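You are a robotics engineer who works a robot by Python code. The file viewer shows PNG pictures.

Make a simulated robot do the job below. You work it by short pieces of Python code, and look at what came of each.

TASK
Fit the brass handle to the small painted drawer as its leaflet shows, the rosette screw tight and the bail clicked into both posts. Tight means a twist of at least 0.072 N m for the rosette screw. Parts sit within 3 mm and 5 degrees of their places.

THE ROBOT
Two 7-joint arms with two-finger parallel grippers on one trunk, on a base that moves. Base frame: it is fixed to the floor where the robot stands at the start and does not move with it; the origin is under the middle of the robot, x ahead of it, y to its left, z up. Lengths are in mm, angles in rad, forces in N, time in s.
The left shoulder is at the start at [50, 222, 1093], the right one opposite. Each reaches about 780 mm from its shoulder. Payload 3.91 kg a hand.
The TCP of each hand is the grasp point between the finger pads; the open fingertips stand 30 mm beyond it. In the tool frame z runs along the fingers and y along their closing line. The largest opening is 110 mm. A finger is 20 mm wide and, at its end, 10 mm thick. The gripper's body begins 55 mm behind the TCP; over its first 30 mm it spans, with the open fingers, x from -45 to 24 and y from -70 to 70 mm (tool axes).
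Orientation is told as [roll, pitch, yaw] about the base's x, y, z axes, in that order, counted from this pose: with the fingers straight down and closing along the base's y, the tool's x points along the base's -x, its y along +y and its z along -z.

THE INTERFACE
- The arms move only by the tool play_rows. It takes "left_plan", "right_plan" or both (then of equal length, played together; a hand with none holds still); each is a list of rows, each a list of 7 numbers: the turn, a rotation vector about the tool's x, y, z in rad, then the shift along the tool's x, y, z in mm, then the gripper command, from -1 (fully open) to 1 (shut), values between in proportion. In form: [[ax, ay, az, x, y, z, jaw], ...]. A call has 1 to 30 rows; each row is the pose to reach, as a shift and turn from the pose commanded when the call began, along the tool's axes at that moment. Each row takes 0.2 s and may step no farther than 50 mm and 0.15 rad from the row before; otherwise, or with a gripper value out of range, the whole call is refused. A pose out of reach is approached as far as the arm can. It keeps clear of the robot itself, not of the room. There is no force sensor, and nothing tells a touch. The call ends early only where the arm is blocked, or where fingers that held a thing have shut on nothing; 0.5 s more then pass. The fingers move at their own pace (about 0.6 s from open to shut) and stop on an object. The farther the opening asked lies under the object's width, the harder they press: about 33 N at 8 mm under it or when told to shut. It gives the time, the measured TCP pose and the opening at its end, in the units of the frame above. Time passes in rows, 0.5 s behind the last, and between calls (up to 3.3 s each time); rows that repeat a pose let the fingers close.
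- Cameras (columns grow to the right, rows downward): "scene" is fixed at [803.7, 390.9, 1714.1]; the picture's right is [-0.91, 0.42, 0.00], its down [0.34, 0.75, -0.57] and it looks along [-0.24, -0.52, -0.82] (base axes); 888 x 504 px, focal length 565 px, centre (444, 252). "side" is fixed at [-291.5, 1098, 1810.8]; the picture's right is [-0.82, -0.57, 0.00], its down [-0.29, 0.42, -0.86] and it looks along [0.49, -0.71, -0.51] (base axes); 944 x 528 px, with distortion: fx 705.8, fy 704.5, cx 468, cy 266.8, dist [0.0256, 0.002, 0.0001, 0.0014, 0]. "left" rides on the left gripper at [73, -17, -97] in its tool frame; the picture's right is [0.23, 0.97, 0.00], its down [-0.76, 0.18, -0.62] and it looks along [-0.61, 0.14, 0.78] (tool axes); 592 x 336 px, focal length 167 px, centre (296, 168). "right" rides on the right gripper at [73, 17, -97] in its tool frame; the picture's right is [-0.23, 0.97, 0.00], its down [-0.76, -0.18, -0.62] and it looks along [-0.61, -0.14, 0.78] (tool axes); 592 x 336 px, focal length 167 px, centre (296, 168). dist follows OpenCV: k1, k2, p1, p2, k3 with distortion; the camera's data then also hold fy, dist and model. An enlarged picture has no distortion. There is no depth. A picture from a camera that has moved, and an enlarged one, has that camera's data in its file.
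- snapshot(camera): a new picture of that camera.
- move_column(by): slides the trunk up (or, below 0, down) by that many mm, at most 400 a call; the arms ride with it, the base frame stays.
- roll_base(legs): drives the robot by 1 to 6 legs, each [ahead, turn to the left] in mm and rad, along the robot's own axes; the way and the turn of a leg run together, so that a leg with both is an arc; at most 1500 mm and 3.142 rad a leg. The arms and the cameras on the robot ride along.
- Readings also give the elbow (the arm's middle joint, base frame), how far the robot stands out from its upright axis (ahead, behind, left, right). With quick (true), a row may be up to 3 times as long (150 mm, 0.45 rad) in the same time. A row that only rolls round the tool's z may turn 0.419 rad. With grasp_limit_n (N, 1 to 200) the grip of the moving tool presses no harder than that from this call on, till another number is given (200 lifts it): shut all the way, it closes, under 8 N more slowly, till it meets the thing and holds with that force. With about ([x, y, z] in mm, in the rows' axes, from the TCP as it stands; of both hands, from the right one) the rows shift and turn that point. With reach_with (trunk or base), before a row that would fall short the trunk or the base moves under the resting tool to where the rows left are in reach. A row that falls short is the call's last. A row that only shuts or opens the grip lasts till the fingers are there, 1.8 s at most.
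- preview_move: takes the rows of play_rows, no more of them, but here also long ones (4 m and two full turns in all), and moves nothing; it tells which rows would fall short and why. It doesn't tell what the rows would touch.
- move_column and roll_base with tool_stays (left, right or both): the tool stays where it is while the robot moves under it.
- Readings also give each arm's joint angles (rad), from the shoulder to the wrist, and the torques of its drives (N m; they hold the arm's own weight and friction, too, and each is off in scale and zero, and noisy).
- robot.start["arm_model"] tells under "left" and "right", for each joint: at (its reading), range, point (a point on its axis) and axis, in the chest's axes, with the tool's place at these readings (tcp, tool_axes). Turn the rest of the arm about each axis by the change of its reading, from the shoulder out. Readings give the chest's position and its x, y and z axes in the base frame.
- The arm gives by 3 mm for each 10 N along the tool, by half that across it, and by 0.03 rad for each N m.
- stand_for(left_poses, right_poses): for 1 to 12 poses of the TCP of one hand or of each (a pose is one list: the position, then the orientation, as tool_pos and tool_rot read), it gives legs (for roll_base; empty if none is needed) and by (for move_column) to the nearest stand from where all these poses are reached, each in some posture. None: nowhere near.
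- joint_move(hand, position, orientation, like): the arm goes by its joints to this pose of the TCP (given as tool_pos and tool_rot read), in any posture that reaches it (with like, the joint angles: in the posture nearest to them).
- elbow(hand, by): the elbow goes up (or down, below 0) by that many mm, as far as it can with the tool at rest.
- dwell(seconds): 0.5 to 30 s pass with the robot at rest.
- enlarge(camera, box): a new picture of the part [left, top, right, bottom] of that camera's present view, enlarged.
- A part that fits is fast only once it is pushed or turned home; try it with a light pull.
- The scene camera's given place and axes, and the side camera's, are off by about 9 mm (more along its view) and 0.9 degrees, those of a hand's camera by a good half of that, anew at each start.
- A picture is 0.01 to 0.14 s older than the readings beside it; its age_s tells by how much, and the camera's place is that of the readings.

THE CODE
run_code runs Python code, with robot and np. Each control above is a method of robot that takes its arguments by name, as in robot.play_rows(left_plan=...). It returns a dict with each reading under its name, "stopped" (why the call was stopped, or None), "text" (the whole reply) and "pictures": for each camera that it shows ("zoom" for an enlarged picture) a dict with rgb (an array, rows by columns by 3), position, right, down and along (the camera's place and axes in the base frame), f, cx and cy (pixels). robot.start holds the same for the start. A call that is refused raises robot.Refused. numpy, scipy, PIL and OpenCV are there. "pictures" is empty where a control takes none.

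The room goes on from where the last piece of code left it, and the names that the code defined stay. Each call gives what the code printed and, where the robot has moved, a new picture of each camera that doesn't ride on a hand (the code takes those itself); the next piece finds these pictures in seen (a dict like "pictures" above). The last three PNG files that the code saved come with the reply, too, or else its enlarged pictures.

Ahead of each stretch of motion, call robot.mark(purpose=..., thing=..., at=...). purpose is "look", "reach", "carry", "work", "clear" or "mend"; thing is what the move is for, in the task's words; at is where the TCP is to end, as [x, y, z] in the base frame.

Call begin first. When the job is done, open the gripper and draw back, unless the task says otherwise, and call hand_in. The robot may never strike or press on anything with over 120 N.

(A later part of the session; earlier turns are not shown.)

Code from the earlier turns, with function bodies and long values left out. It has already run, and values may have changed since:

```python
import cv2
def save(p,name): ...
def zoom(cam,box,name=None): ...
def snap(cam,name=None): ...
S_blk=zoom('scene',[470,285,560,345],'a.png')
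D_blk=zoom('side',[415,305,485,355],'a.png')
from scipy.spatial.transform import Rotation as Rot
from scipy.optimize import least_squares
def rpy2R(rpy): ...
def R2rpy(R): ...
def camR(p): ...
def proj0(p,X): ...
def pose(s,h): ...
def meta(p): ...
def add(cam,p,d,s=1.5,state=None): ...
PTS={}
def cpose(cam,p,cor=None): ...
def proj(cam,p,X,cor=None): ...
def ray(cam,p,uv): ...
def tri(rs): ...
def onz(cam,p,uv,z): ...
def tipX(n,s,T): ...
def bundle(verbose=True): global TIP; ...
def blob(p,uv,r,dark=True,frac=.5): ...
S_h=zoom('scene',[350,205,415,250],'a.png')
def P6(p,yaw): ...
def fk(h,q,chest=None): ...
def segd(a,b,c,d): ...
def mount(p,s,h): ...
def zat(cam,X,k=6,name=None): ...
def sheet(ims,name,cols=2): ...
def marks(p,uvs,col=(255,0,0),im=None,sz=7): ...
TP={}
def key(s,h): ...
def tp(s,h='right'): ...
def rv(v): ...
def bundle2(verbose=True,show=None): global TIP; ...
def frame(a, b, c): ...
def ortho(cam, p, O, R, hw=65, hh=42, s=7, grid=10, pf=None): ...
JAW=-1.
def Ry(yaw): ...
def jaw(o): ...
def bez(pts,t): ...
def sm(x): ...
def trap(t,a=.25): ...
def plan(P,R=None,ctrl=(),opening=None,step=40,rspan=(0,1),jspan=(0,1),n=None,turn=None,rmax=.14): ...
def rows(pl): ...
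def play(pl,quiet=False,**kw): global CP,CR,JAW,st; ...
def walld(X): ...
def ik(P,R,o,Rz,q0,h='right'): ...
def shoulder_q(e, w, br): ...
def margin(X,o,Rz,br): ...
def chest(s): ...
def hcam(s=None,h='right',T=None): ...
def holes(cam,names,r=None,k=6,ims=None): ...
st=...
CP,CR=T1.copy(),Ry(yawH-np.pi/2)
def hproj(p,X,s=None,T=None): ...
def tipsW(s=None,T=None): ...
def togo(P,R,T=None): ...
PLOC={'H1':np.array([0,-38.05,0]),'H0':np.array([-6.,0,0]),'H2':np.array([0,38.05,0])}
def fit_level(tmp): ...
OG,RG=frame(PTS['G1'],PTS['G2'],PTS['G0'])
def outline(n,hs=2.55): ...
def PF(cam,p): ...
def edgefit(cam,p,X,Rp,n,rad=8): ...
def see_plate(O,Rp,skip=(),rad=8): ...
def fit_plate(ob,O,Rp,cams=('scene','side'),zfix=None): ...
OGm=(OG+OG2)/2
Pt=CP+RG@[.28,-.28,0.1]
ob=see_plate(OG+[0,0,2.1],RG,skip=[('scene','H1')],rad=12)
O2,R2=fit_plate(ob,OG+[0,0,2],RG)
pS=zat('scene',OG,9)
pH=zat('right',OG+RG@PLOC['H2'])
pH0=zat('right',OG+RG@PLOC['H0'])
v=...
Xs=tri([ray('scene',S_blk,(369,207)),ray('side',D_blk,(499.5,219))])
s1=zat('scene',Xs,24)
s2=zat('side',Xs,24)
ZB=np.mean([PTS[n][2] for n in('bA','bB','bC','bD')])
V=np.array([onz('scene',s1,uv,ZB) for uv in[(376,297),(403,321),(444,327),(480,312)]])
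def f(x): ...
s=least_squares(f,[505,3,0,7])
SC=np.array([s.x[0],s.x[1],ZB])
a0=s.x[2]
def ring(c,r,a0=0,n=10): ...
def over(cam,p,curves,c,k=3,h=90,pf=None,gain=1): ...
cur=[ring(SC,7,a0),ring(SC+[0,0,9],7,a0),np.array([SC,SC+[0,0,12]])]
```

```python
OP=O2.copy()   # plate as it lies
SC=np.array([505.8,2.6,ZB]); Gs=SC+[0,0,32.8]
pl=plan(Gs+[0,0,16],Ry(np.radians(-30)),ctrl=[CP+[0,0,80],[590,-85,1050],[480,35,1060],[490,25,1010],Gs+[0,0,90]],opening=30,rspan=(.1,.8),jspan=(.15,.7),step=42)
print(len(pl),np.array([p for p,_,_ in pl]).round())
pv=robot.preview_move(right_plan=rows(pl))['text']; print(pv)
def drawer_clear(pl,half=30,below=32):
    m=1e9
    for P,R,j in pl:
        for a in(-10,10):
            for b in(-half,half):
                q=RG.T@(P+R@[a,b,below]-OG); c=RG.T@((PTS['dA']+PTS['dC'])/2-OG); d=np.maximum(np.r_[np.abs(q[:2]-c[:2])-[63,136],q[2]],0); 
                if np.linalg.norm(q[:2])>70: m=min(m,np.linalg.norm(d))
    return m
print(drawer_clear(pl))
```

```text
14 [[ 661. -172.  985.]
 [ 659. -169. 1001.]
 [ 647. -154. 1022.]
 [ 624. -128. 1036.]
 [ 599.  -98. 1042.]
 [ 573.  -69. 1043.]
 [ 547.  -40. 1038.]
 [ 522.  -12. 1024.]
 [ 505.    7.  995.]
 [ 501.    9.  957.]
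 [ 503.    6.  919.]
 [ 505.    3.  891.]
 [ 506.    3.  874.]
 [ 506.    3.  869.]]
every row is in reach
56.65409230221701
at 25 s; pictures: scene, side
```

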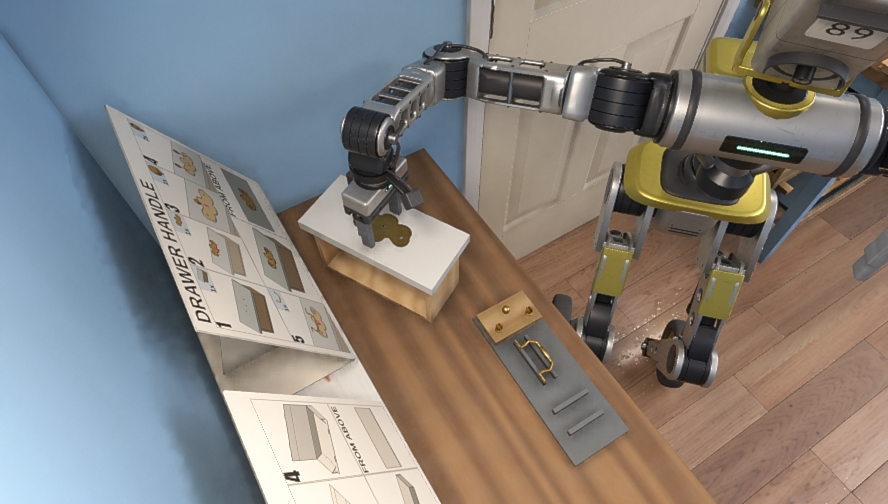

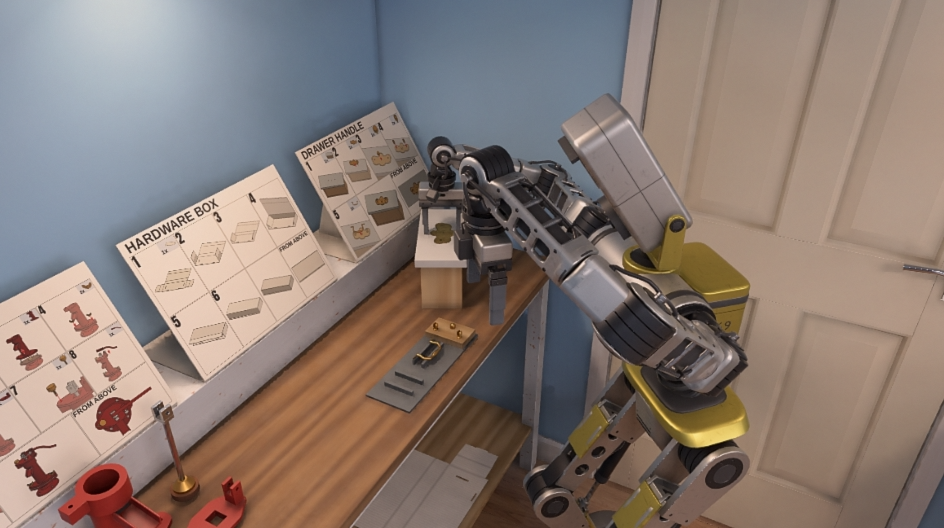

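```python
pl=plan(Gs+[0,0,16],Ry(np.radians(-30)),ctrl=[CP+[0,0,60],[590,-85,1020],[480,35,1040],[490,25,1000],Gs+[0,0,90]],opening=30,rspan=(.1,.8),jspan=(.15,.7),step=42)
print(drawer_clear(pl),robot.preview_move(right_plan=rows(pl))['text'])
robot.mark(purpose='reach',thing='rosette screw',at=list(map(float,Gs)))
play(pl)
def corner(p,uv,w=8):
    g=cv2.cvtColor(np.asarray(p['rgb']).astype(np.uint8),cv2.COLOR_RGB2GRAY)
    return cv2.cornerSubPix(g,np.array([[uv]],np.float32),(w,w),(-1,-1),(3,50,.01))[0,0]
a0=np.radians(6); cur=[ring(SC,7,a0),ring(SC+[0,0,8],7,a0),np.array([SC,SC+[0,0,12]])]
h1=zat('right',SC); Wv=np.array(list(tipsW().values())); s2=zat('side',SC,18)
sheet([over('right',h1,cur,SC+[0,0,5]),over('side',s2,cur+[Wv[:2],Wv[2:]],SC+[0,0,10],k=2,h=135)],'a.png'); snap('right','b.png');
```

```text
41.411540447256016 every row is in reach
t 27.4 pos [505.8   3.5 870.1] yaw -30.0 err [0.   0.9  1.52] [-3.46  2.    0.6 ] open 30.2 
  q [1.829, 1.424, -1.977, 2.192, -1.627, 1.429, -0.974] tau [6.27, -1.99, 5.17, 0.14, -0.03, -0.06, -0.03] elbow [510.5, -282.2, 1100.5] chest [41.2, -40.6, 1093.3]
at 27 s; pictures: scene, side, a.png, b.png
```

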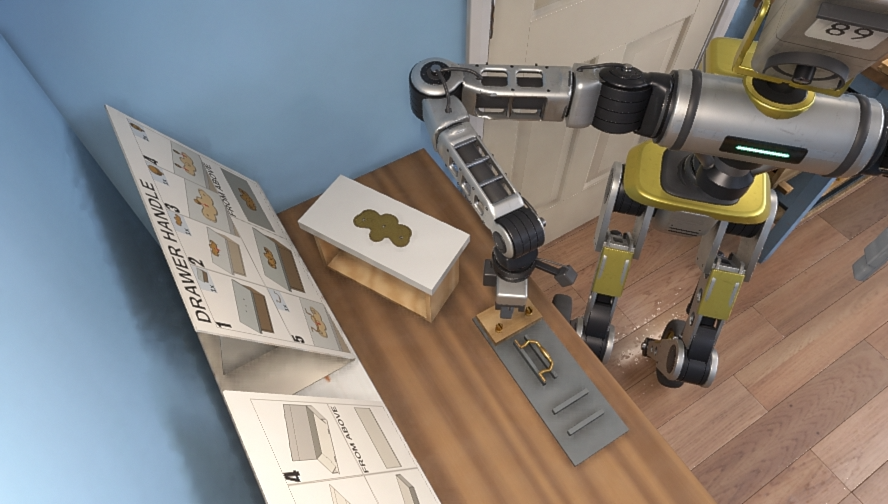

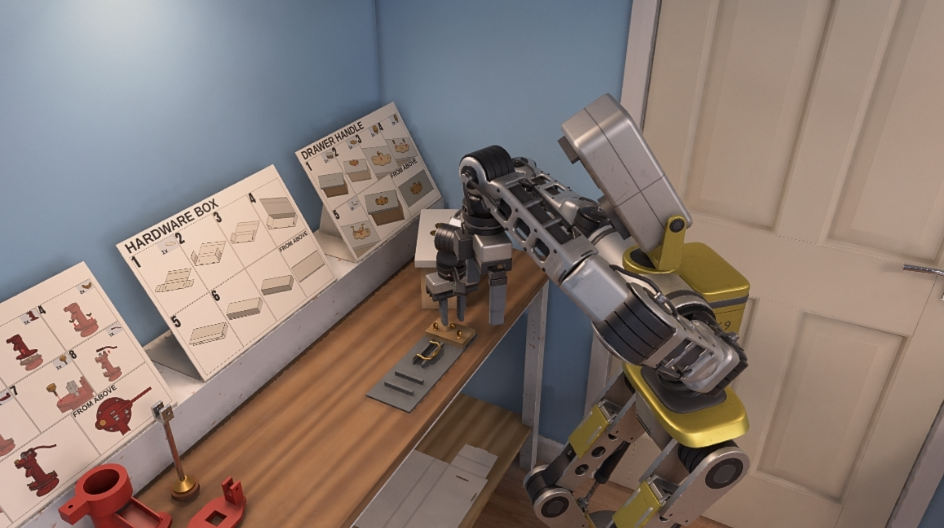

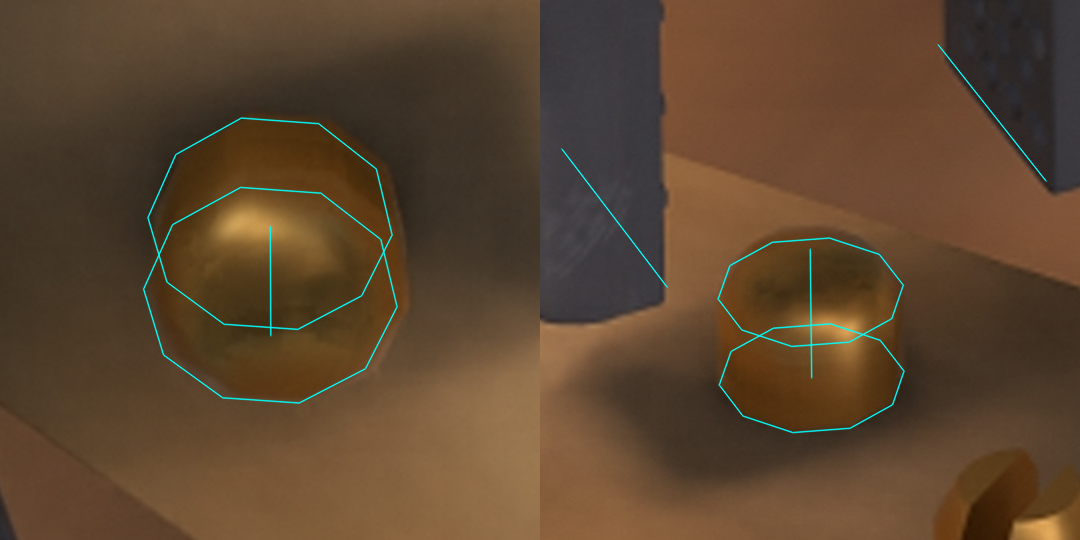

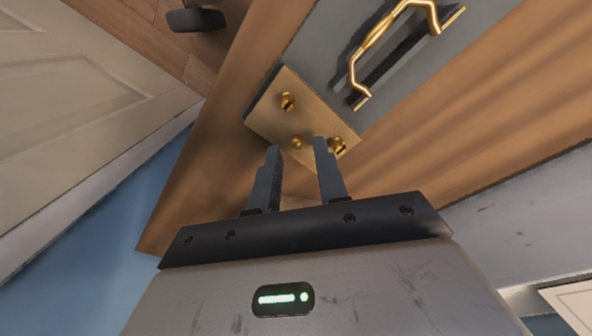

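```python
pl=plan(Gs,n=3); pl+=[(Gs,CR,JAW),(Gs,CR,1.)]
play(pl,grasp_limit_n=15)
h1=zat('right',SC); Wv=np.array(list(tipsW(T=(CP,CR)).values())); s2=zat('side',SC,18)
sheet([over('right',h1,cur+[Wv[:2],Wv[2:]],SC+[0,0,5],pf=lambda X:hproj(h1,X,T=(CP,CR)),gain=1.4),over('side',s2,cur+[Wv[:2],Wv[2:]],SC+[0,0,5],gain=1.4)],'a.png'); hs0=h1
```

```text
t 29.8 pos [506.9   1.7 852.9] yaw -30.0 err [ 1.1  -0.9   0.32] [-1.73  1.    0.6 ] open 13.0 
  q [1.791, 1.417, -1.995, 2.185, -1.662, 1.386, -0.969] tau [6.03, -1.89, 5.09, 0.33, 0.01, -0.03, -0.03] elbow [508.1, -279.9, 1097.3] chest [41.2, -40.6, 1093.3]
at 30 s; pictures: scene, side, a.png
```

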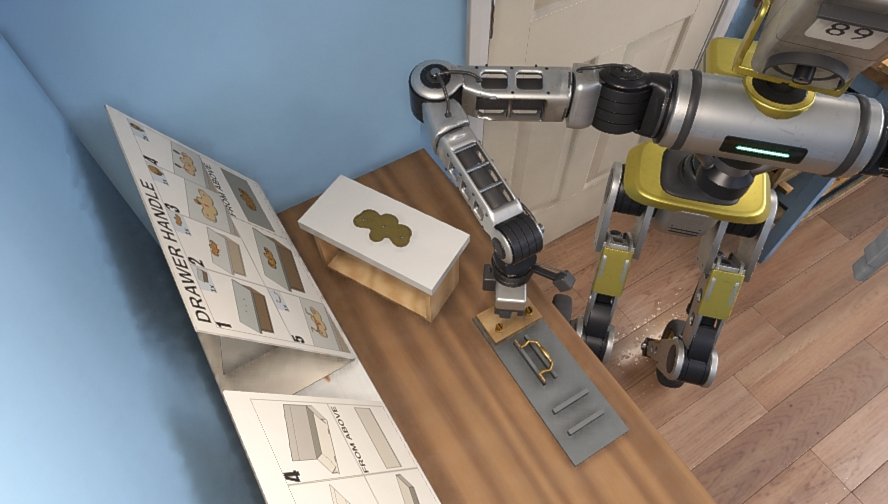

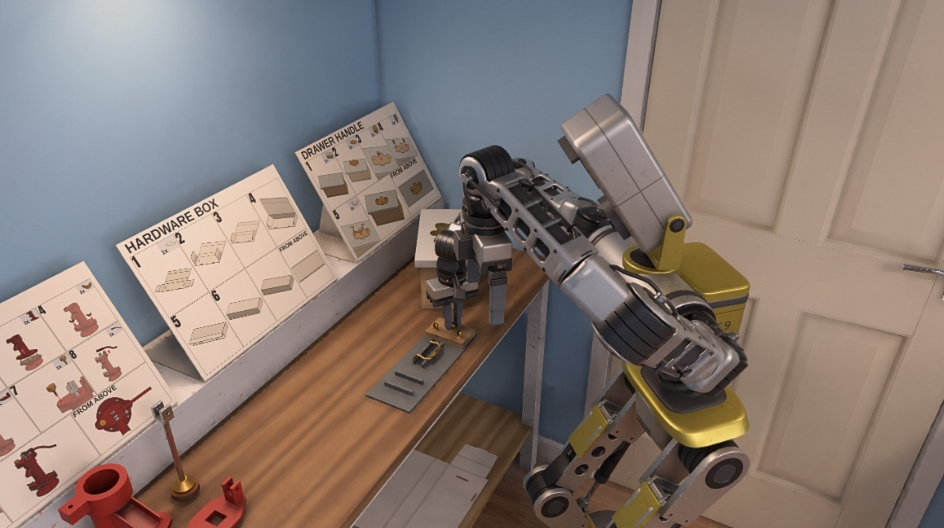

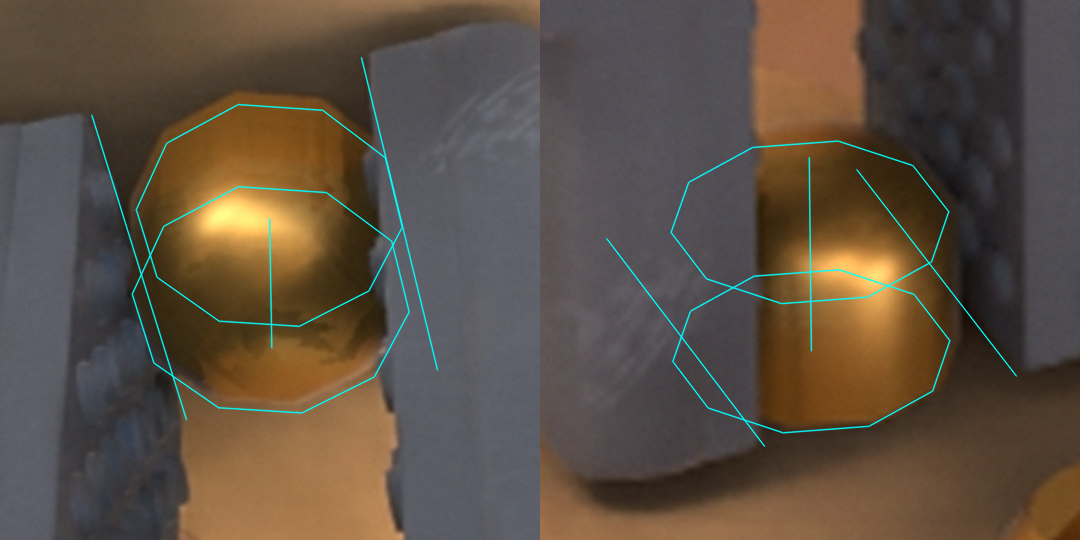

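```python
SO=np.array([.5,0,32.9]); ZP=OG[2]+2.0
G0=OGm+RG@PLOC['H0']; G0[2]=ZP
Rt=Ry(np.radians(26)); Pt=G0+[0,0,20]-Rt@SO
pl=plan(Pt,Rt,ctrl=[CP+[0,0,70],CP+[0,0,130],[485,30,1060],[590,-85,1045],Pt+[0,0,50]],rspan=(.2,.9),step=38)
print(len(pl),np.array([p for p,_,_ in pl]).round(1),drawer_clear(pl,20,48))
extra=[(Pt-[0,0,12],rv([0,0,-a])@Rt,1.) for a in np.linspace(0,5.6,13)]
print(robot.preview_move(right_plan=rows(pl+extra))['text'])
```

```text
14 [[ 505.8    2.6  857.9]
 [ 505.8    2.7  873.9]
 [ 505.5    3.   900.6]
 [ 505.8    3.1  936.6]
 [ 509.7   -0.5  973.5]
 [ 522.4  -13.8 1005.6]
 [ 543.2  -36.8 1025.9]
 [ 567.   -63.6 1036. ]
 [ 591.4  -91.6 1039.7]
 [ 615.7 -120.  1038.5]
 [ 638.5 -147.1 1032.1]
 [ 653.6 -165.5 1020.6]
 [ 659.  -172.1 1007.3]
 [ 659.3 -172.5 1002.1]] 36.355709020000646
right hand would fall short: row 24, 25, 26, 27 (row 24: joint 7 at its end (1 is at the shoulder); short by 1.0 mm and 1.885 rad; another posture of the arm reaches the last pose; with reach_with the robot looks for a place from which the rows are in reach)
at 30 s; pictures: scene, side
```

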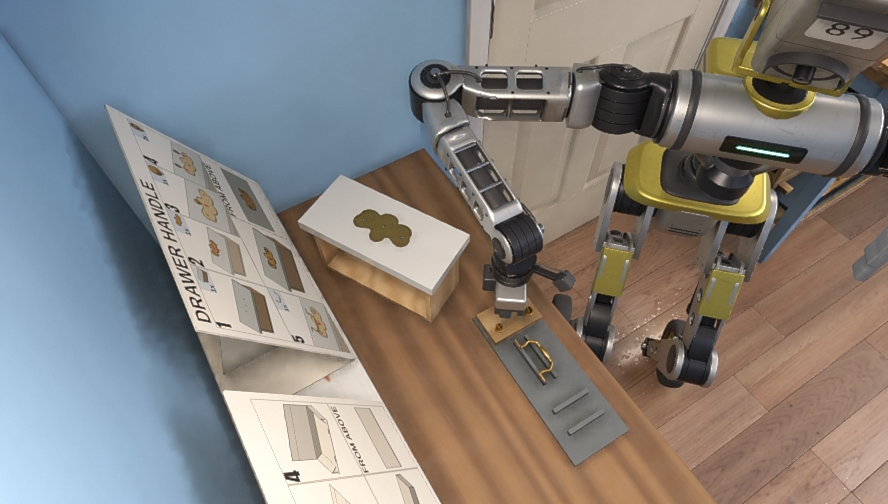

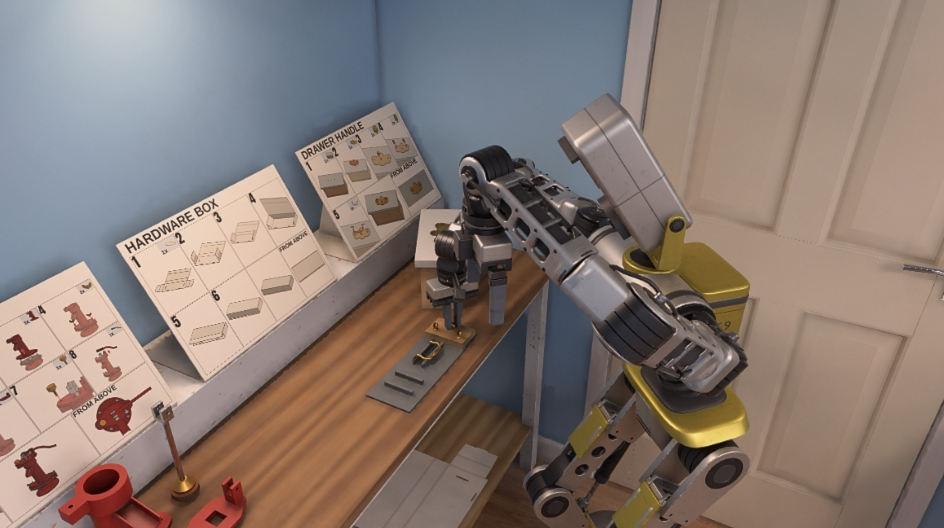

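```python
def rows(pl):
    out=[];prev=np.zeros(3)
    for P,R,j in pl:
        w=Rot.from_matrix(CR.T@R).as_rotvec(); a=np.linalg.norm(w)
        if a>1e-6: w=min((w*(1+2*np.pi*k/a) for k in(-1,0,1)),key=lambda v:np.linalg.norm(v-prev))
        prev=w; out.append([*map(float,w),*map(float,CR.T@(P-CP)),float(j)])
    return out
print(robot.preview_move(right_plan=rows(pl+extra))['text'])
```

```text
every row is in reach
at 30 s; pictures: scene, side
```

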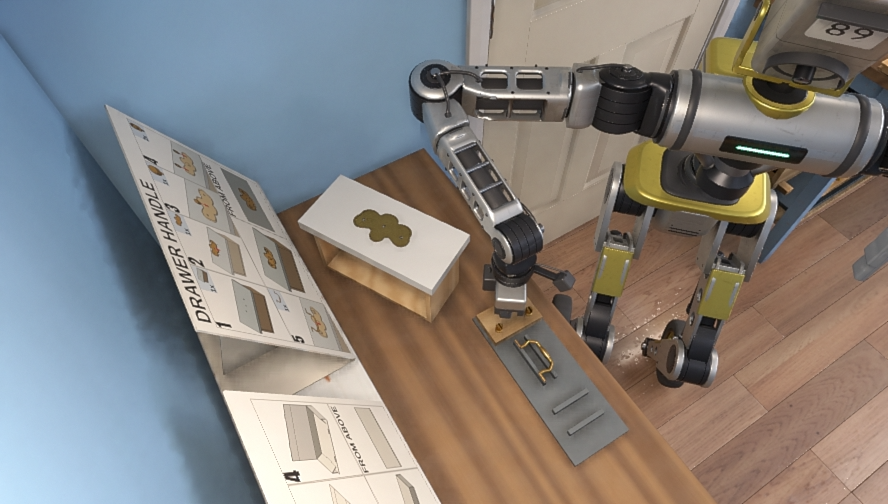

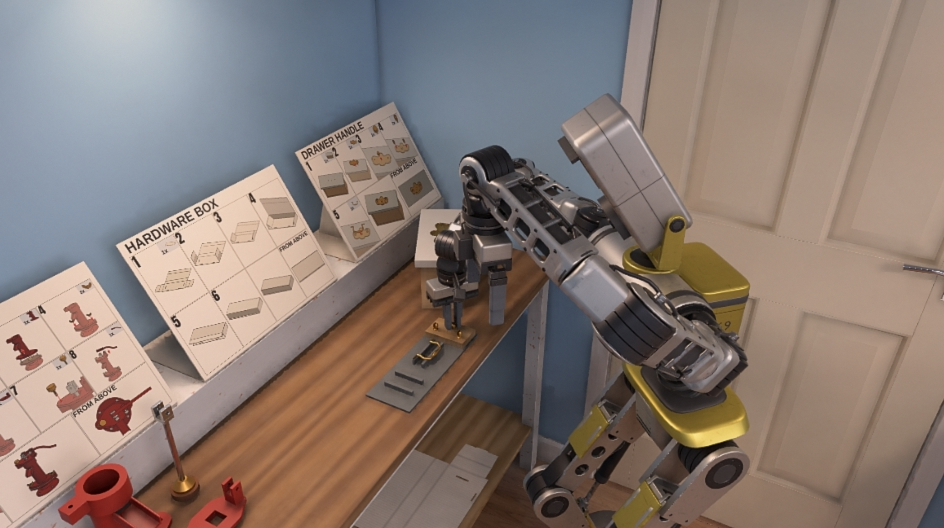

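```python
robot.mark(purpose='carry',thing='rosette screw',at=list(map(float,Pt-[0,0,12])))
play(plan(CP+[0,0,26],n=4))
X=CP+CR@SO; cur=[ring(X,7,a0),ring(X+[0,0,8],7,a0)]+[ring(X-[0,0,d],2,a0) for d in(5,10,15)]
h1=zat('right',X); s2=zat('side',X,18)
sheet([over('right',h1,cur,X,pf=lambda X:hproj(h1,X,T=(CP,CR)),gain=1.4),over('side',s2,cur,X-[0,0,3],gain=1.4),over('right',h1,[],X,pf=lambda X:hproj(h1,X,T=(CP,CR)),gain=1.4),over('side',s2,[],X-[0,0,3],gain=1.4)],'a.png')
```

```text
t 30.9 pos [505.4   3.1 878.4] yaw -30.0 err [-0.4   0.5  -0.18] [-1.73  1.    0.6 ] open 13.0 
  q [1.833, 1.428, -1.944, 2.197, -1.607, 1.459, -0.972] tau [6.23, -2.77, 5.21, 0.16, 0.12, 0.07, 0.02] elbow [507.8, -282.9, 1102.8] chest [41.2, -40.6, 1093.3]
at 31 s; pictures: scene, side, a.png
```

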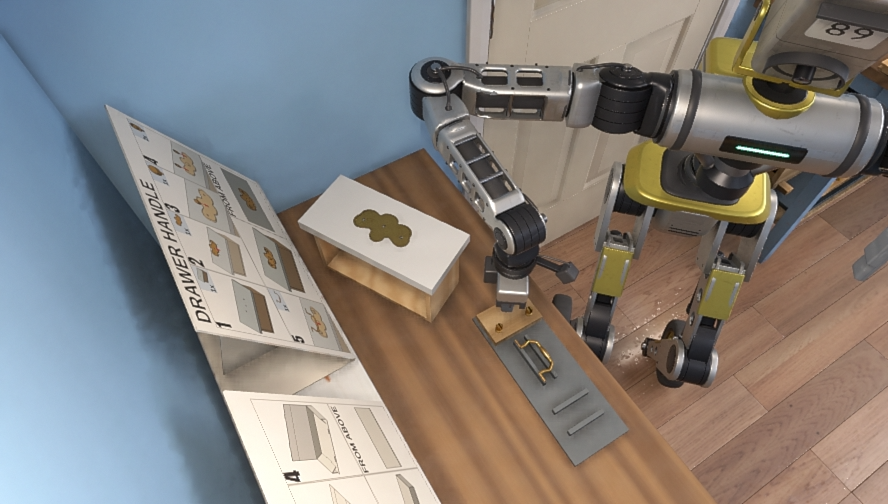

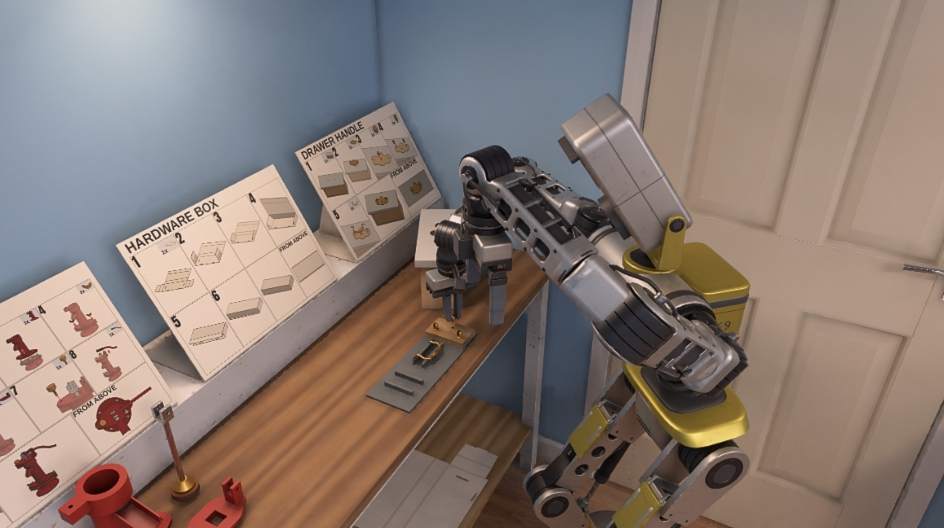

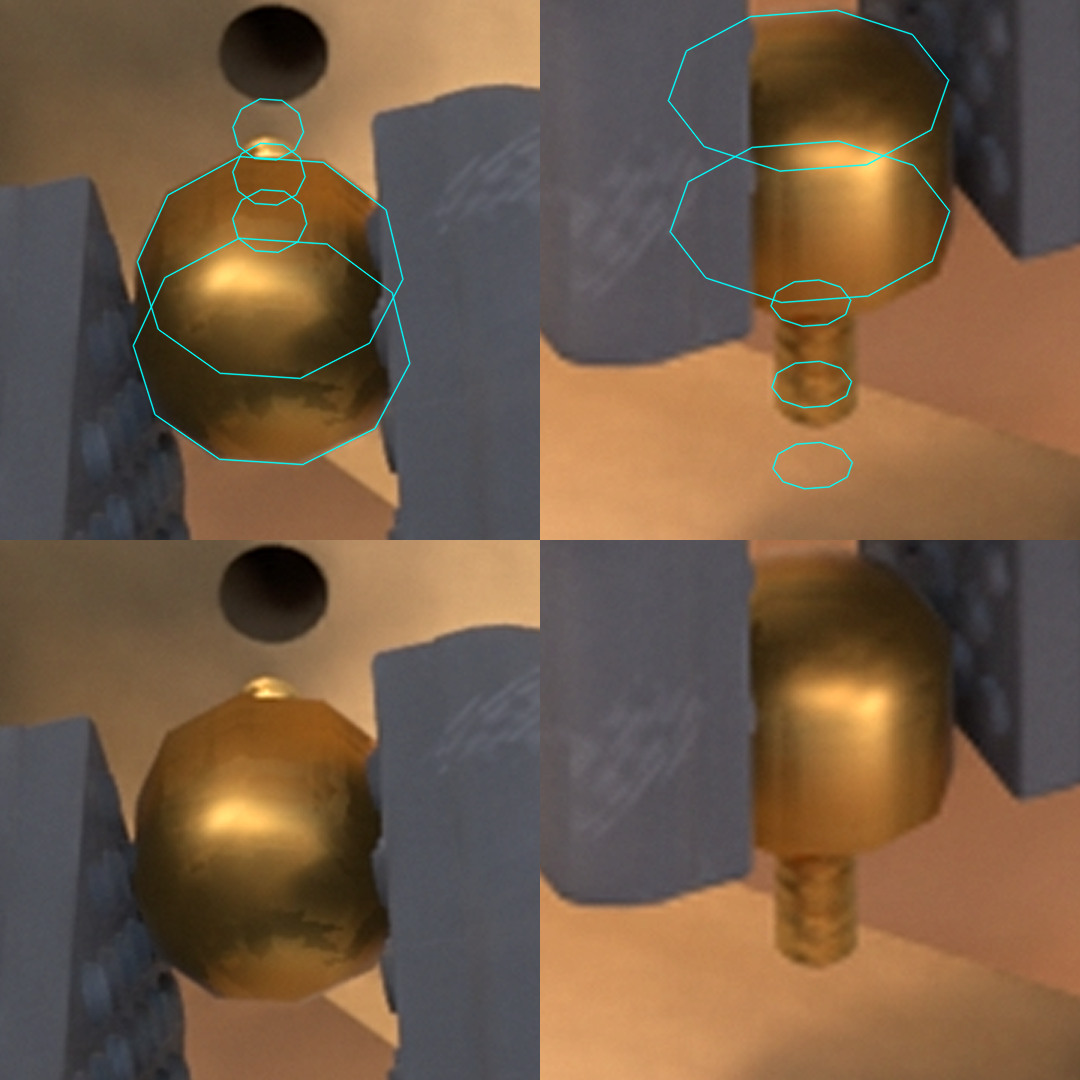

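```python
SO=np.array([.6,-.1,33.0]); SL=10.8
Rt=Ry(np.radians(26)); Pt=G0+[0,0,SL+3.5]-Rt@SO
pl=plan(Pt,Rt,ctrl=[CP+[0,0,100],[485,30,1060],[590,-85,1040],Pt+[0,0,55]],rspan=(.05,.9),step=40)
print(len(pl),drawer_clear(pl,20,45),robot.preview_move(right_plan=rows(pl))['text'])
play(pl)
def locate(names=('H1','H2'),rad=14,T0=None,show='a.png',Op=None):
    # tool pose from the hand camera's view of the plate's holes, with readings and command as priors
    Op=OP if Op is None else Op
    Pr,Rr=pose(st,'right'); TP[key(st,'right')]=((Pr+CP)/2 if T0 is None else T0,Rr); ob=[];vs=[]
    for n in names:
        X=Op+RG@PLOC[n]; p=zat('right',X); c,d,v=edgefit('right',p,X,RG,n,rad); ob.append((p,X,c)); vs.append(v)
    def f(x):
        T=(Pr+x[:3],rv(x[3:])@Rr)
        return np.concatenate([(hproj(p,X,T=T)[0]-c)/.6 for p,X,c in ob]+[x[:3]/.9,x[3:]/.0015])
    s=least_squares(f,np.zeros(6)); T=(Pr+s.x[:3],rv(s.x[3:])@Rr); TP[key(st,'right')]=T
    print('tool by sight',T[0],'minus command',T[0]-CP,'res',s.fun[:2*len(ob)])
    return T,vs
OP[2]=ZP
T,vs=locate()
X=T[0]+T[1]@SO; aS=a0+np.radians(56); print('tip from hole, drawer axes',RG.T@(T[0]+T[1]@(SO+[0,0,SL])-G0))
cur=[ring(X,7,aS),ring(X+[0,0,8],7,aS),ring(X-[0,0,SL],2,aS),ring(OP+RG@PLOC['H0'],2.5,0,20)]
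h1=zat('right',X); s2=zat('side',X,18); s1=zat('scene',X,18)
sheet([over('right',h1,cur,X-[0,0,5],gain=1.4),over('side',s2,cur,X-[0,0,5],gain=1.4),over('scene',s1,cur,X-[0,0,5],gain=1.4),np.hstack(vs)],'a.png')
```

```text
13 41.296146575906334 every row is in reach
t 35.0 pos [ 660.5 -172.2  995.9] yaw 25.8 err [ 1.13  0.2  -0.55] [ 0.44 -0.9  -3.79] open 13.0 
  q [1.412, 1.742, -1.14, 1.653, -1.52, 1.841, -2.789] tau [3.43, 2.45, 5.71, 0.01, 0.07, -0.02, 0.06] elbow [452.2, -356.5, 1110.3] chest [40.8, -40.8, 1092.9]
tool by sight [ 659.38 -172.18  995.15] minus command [ 0.01  0.22 -1.3 ] res [ 0.01 -0.18  0.02  0.01]
tip from hole, drawer axes [0.18 0.18 2.2 ]
at 35 s; pictures: scene, side, a.png
```

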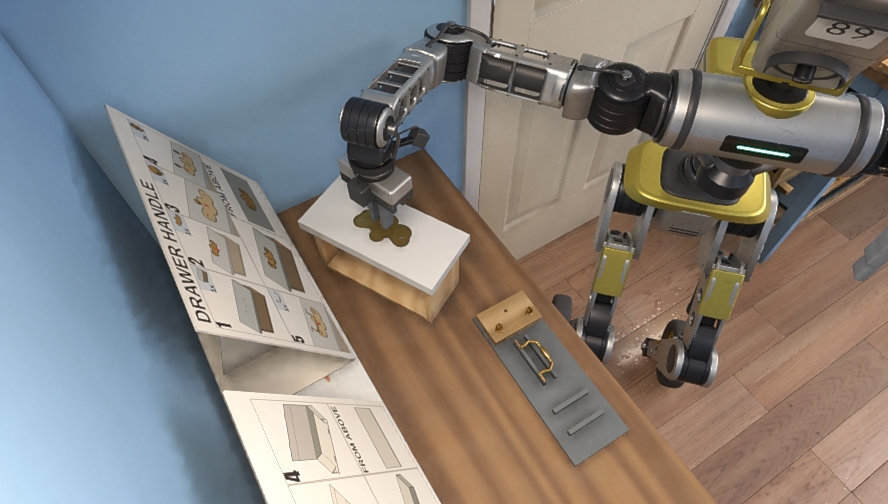

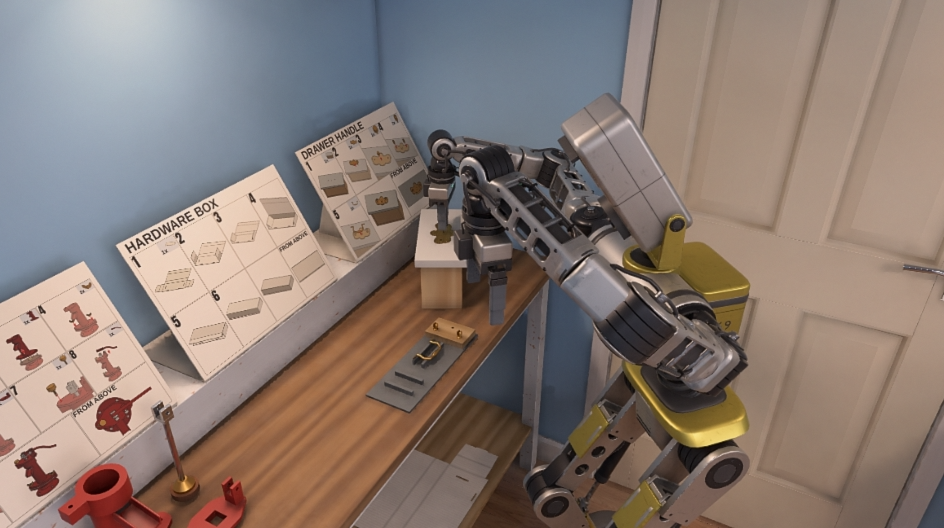

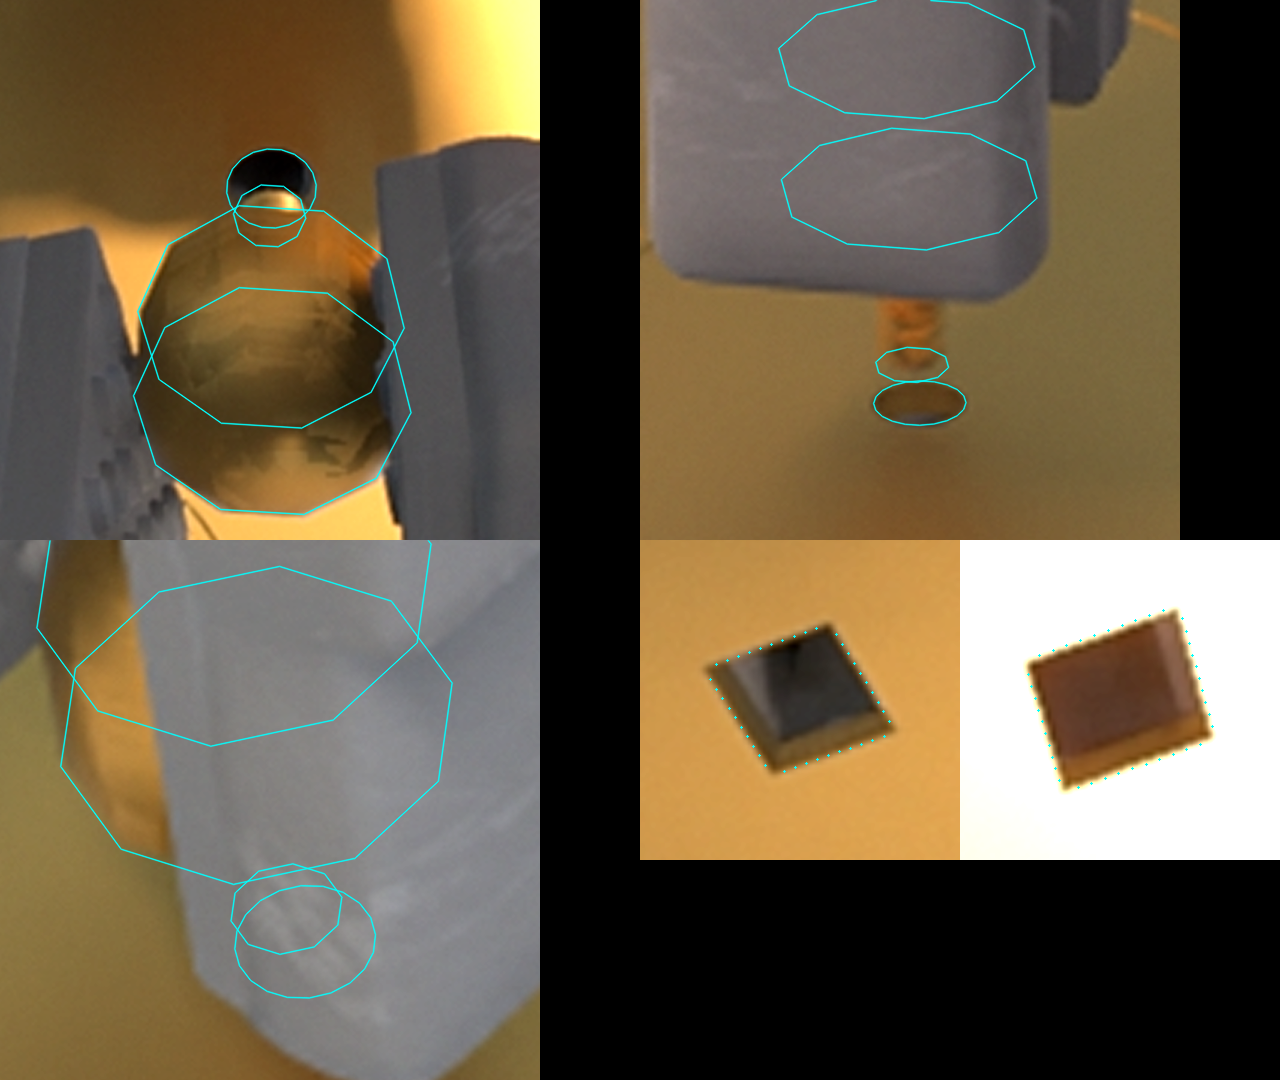

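```python
play(plan(CP+RG@[-.2,-.1,-6.3],n=4))
def screw_view(aS=None,names=('H1','H2')):
    T,vs=locate(names)
    X=T[0]+T[1]@SO; aS=R2rpy(T[1])[2]; print('tip from hole, drawer axes',RG.T@(T[0]+T[1]@(SO+[0,0,SL])-G0),'head above plate',X[2]-ZP)
    cur=[ring(X,7,aS),ring(X+[0,0,8],7,aS),ring(OP+RG@PLOC['H0'],2.5,0,20)]
    h1=zat('right',X); s2=zat('side',X,18); s1=zat('scene',X,18)
    sheet([over('right',h1,cur,X,gain=1.4),over('side',s2,cur,X,gain=1.4),over('scene',s1,cur,X,gain=1.4),np.hstack(vs)],'a.png'); return T
T=screw_view()
```

```text
t 35.8 pos [ 660.  -172.6  990.9] yaw 25.8 err [ 0.74 -0.    0.75] [ 0.44 -0.9  -3.79] open 13.0 
  q [1.405, 1.747, -1.15, 1.653, -1.518, 1.822, -2.791] tau [3.38, 2.7, 5.62, -0.3, 0.02, 0.11, -0.04] elbow [452.5, -360.0, 1106.2] chest [40.9, -40.8, 1092.9]
tool by sight [ 659.66 -172.69  990.17] minus command [ 0.41 -0.09  0.01] res [ 0.05 -0.3  -0.04  0.19]
tip from hole, drawer axes [ 0.13 -0.4  -2.79] head above plate 8.013071790760478
at 36 s; pictures: scene, side, a.png
```

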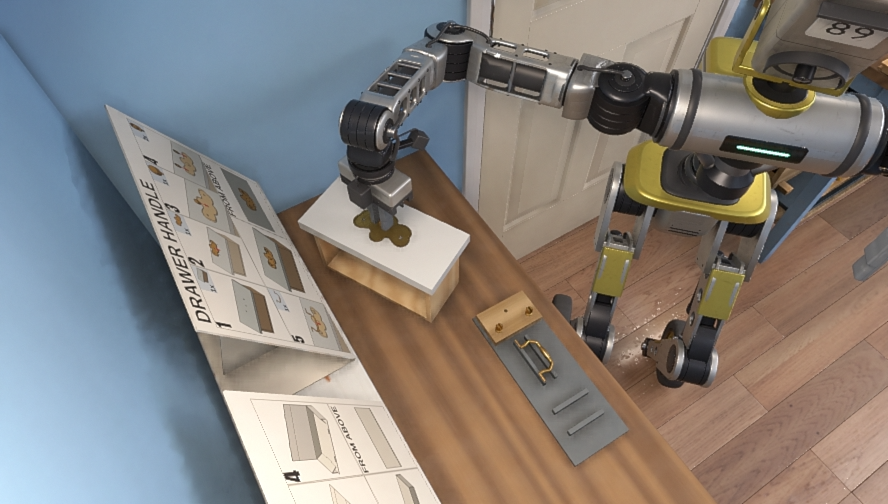

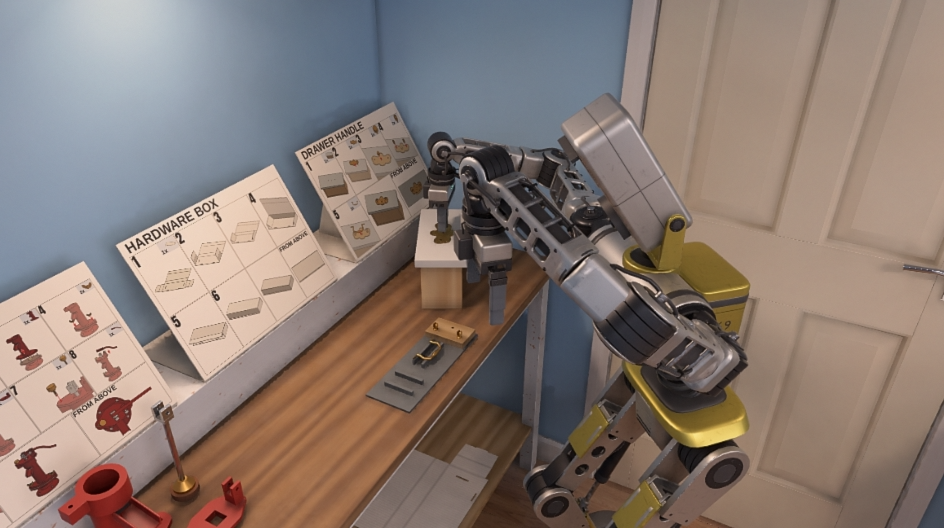

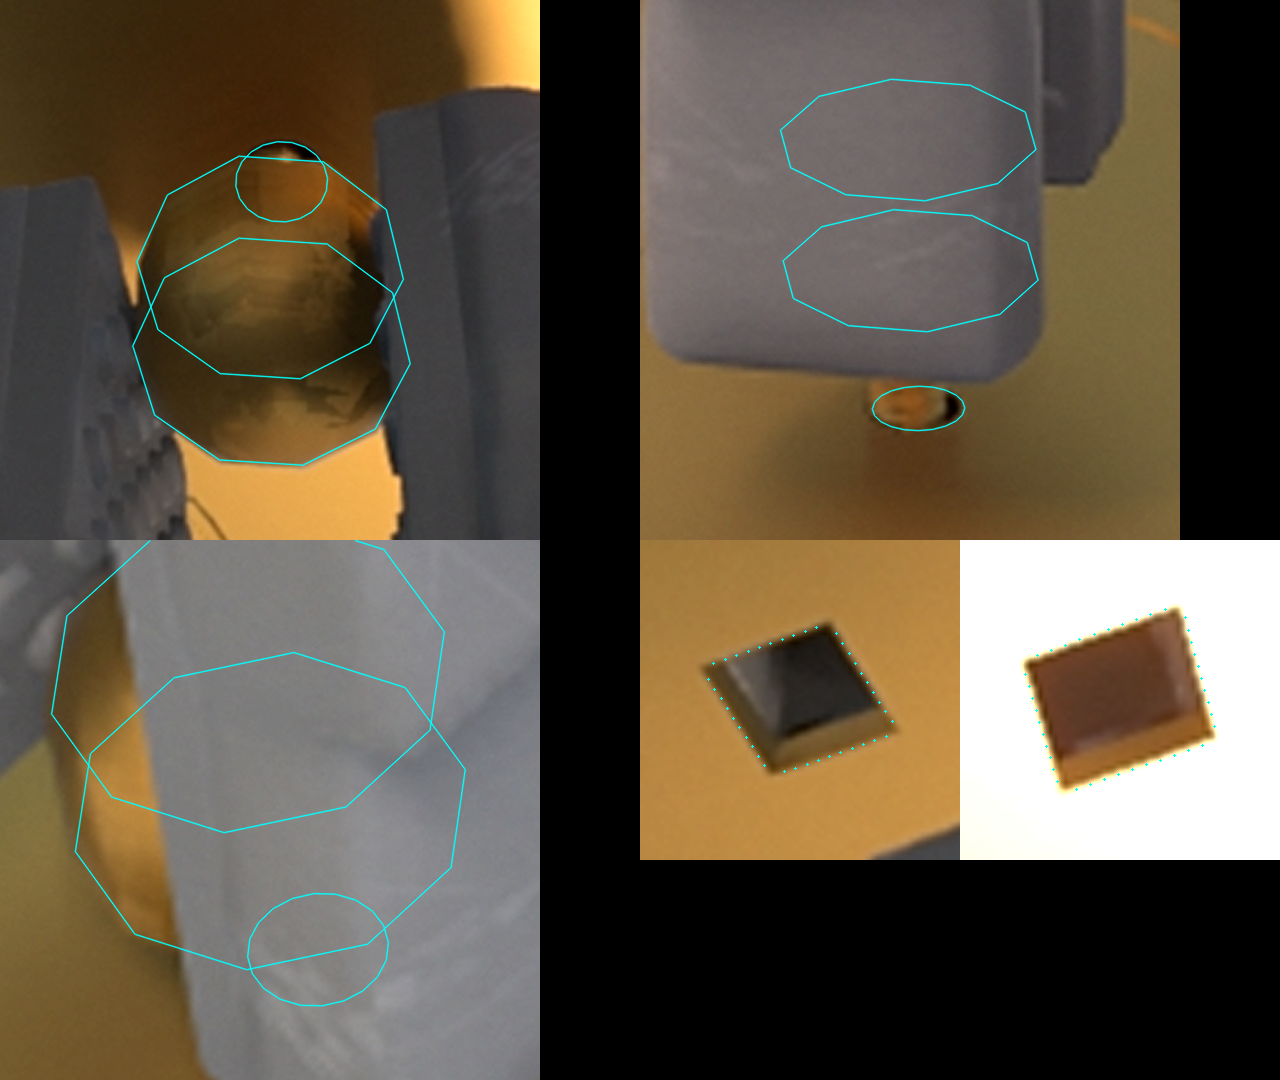

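```python
def plate_now(names=('H1','H2'),cams=('scene',)):
    out={}
    for cam in cams:
        p=zat(cam,OG,9)
        for n in names:
            X=OP+RG@PLOC[n]; c,d,v=edgefit(cam,p,X,RG,n,7); out[cam,n]=(RG.T@(onz(cam,p,c,ZP)-OG)-PLOC[n])[:2]
    print('plate holes vs drawer holes',out); return out
print({n:(RG.T@(onz('scene',p,c,ZP)-OG)-PLOC[n])[:2] for cam,p,n,c in ob if cam=='scene'})
plate_now()
robot.mark(purpose='work',thing='rosette screw',at=list(map(float,G0+[0,0,33])))
play(plan(CP+RG@[-.3,.25,-3],n=3))
plate_now(); T=screw_view()
```

```text
{'H0': array([-0.17,  0.52]), 'H2': array([-0.11,  0.41])}
plate holes vs drawer holes {('scene', 'H1'): array([-0.01,  0.26]), ('scene', 'H2'): array([0.02, 0.19])}
t 36.7 pos [ 660.  -171.6  987.5] yaw 25.8 err [1.13 0.96 0.35] [-0.44  0.9  -3.79] open 13.0 
  q [1.4, 1.752, -1.157, 1.663, -1.517, 1.81, -2.786] tau [2.73, 2.45, 5.17, 0.33, 0.17, 0.04, 0.03] elbow [450.1, -360.6, 1106.9] chest [40.9, -40.8, 1092.9]
plate holes vs drawer holes {('scene', 'H1'): array([-0.01,  0.26]), ('scene', 'H2'): array([1.02, 0.21])}
tool by sight [ 658.64 -172.34  987.3 ] minus command [-0.23  0.22  0.14] res [-0.27 -0.24  0.2   0.07]
tip from hole, drawer axes [-0.61  0.48 -5.66] head above plate 5.144113637513442
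at 37 s; pictures: scene, side, a.png
```

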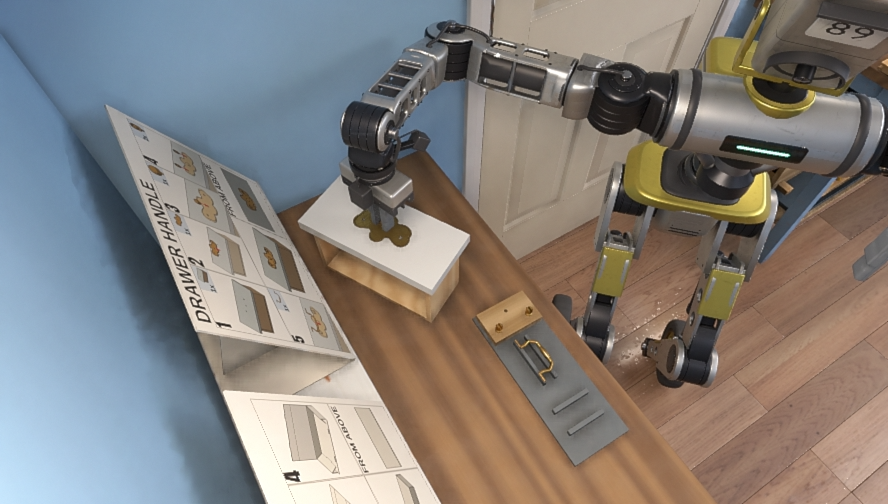

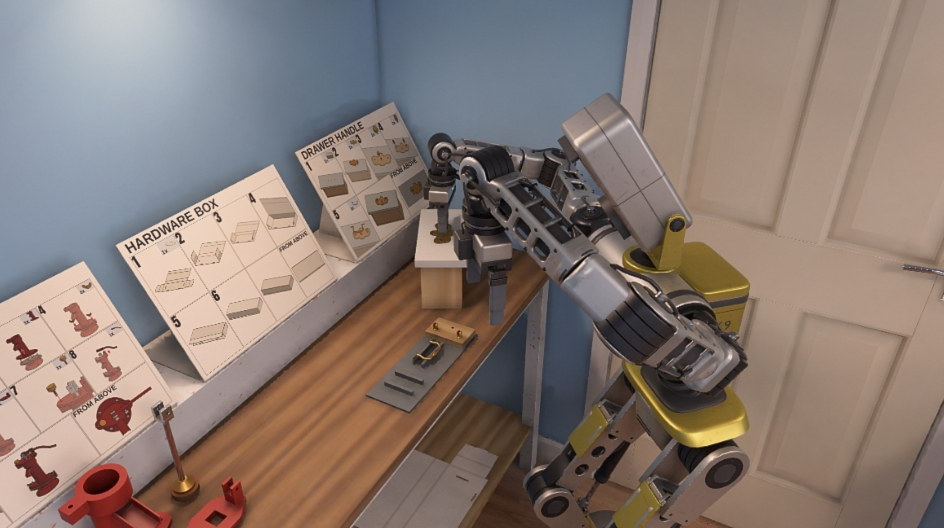

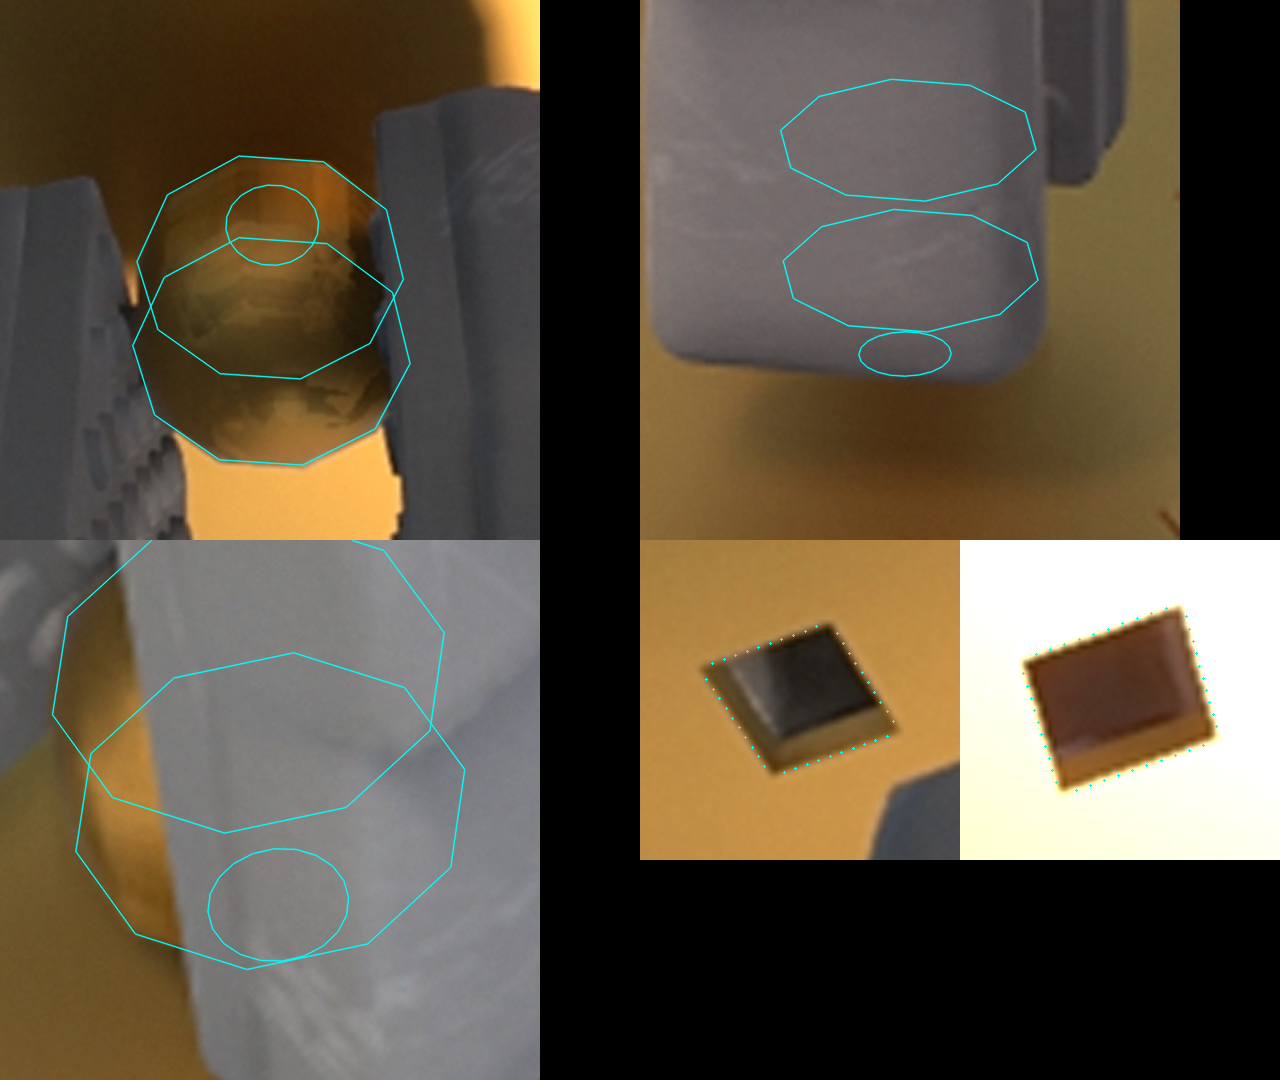

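```python
OP=OG+RG@[-.05,.2,0]; OP[2]=ZP
play(plan(CP+RG@[.25,-.15,-3.5],n=3))
plate_now(); T=screw_view()
```

```text
t 37.5 pos [ 659.2 -171.1  985.5] yaw 25.8 err [0.04 1.44 1.85] [-0.44  0.9  -3.79] open 13.0 
  q [1.396, 1.754, -1.164, 1.663, -1.517, 1.801, -2.789] tau [2.45, 1.61, 4.78, -0.3, 0.12, 0.16, -0.04] elbow [449.6, -359.2, 1108.5] chest [40.8, -40.7, 1093.0]
plate holes vs drawer holes {('scene', 'H1'): array([0.01, 0.38]), ('scene', 'H2'): array([1.01, 0.93])}
tool by sight [ 659.32 -172.52  984.64] minus command [0.16 0.03 0.99] res [ 0.02 -0.2  -0.18  0.1 ]
tip from hole, drawer axes [-0.15 -0.06 -8.31] head above plate 2.488800066543263
at 38 s; pictures: scene, side, a.png
```

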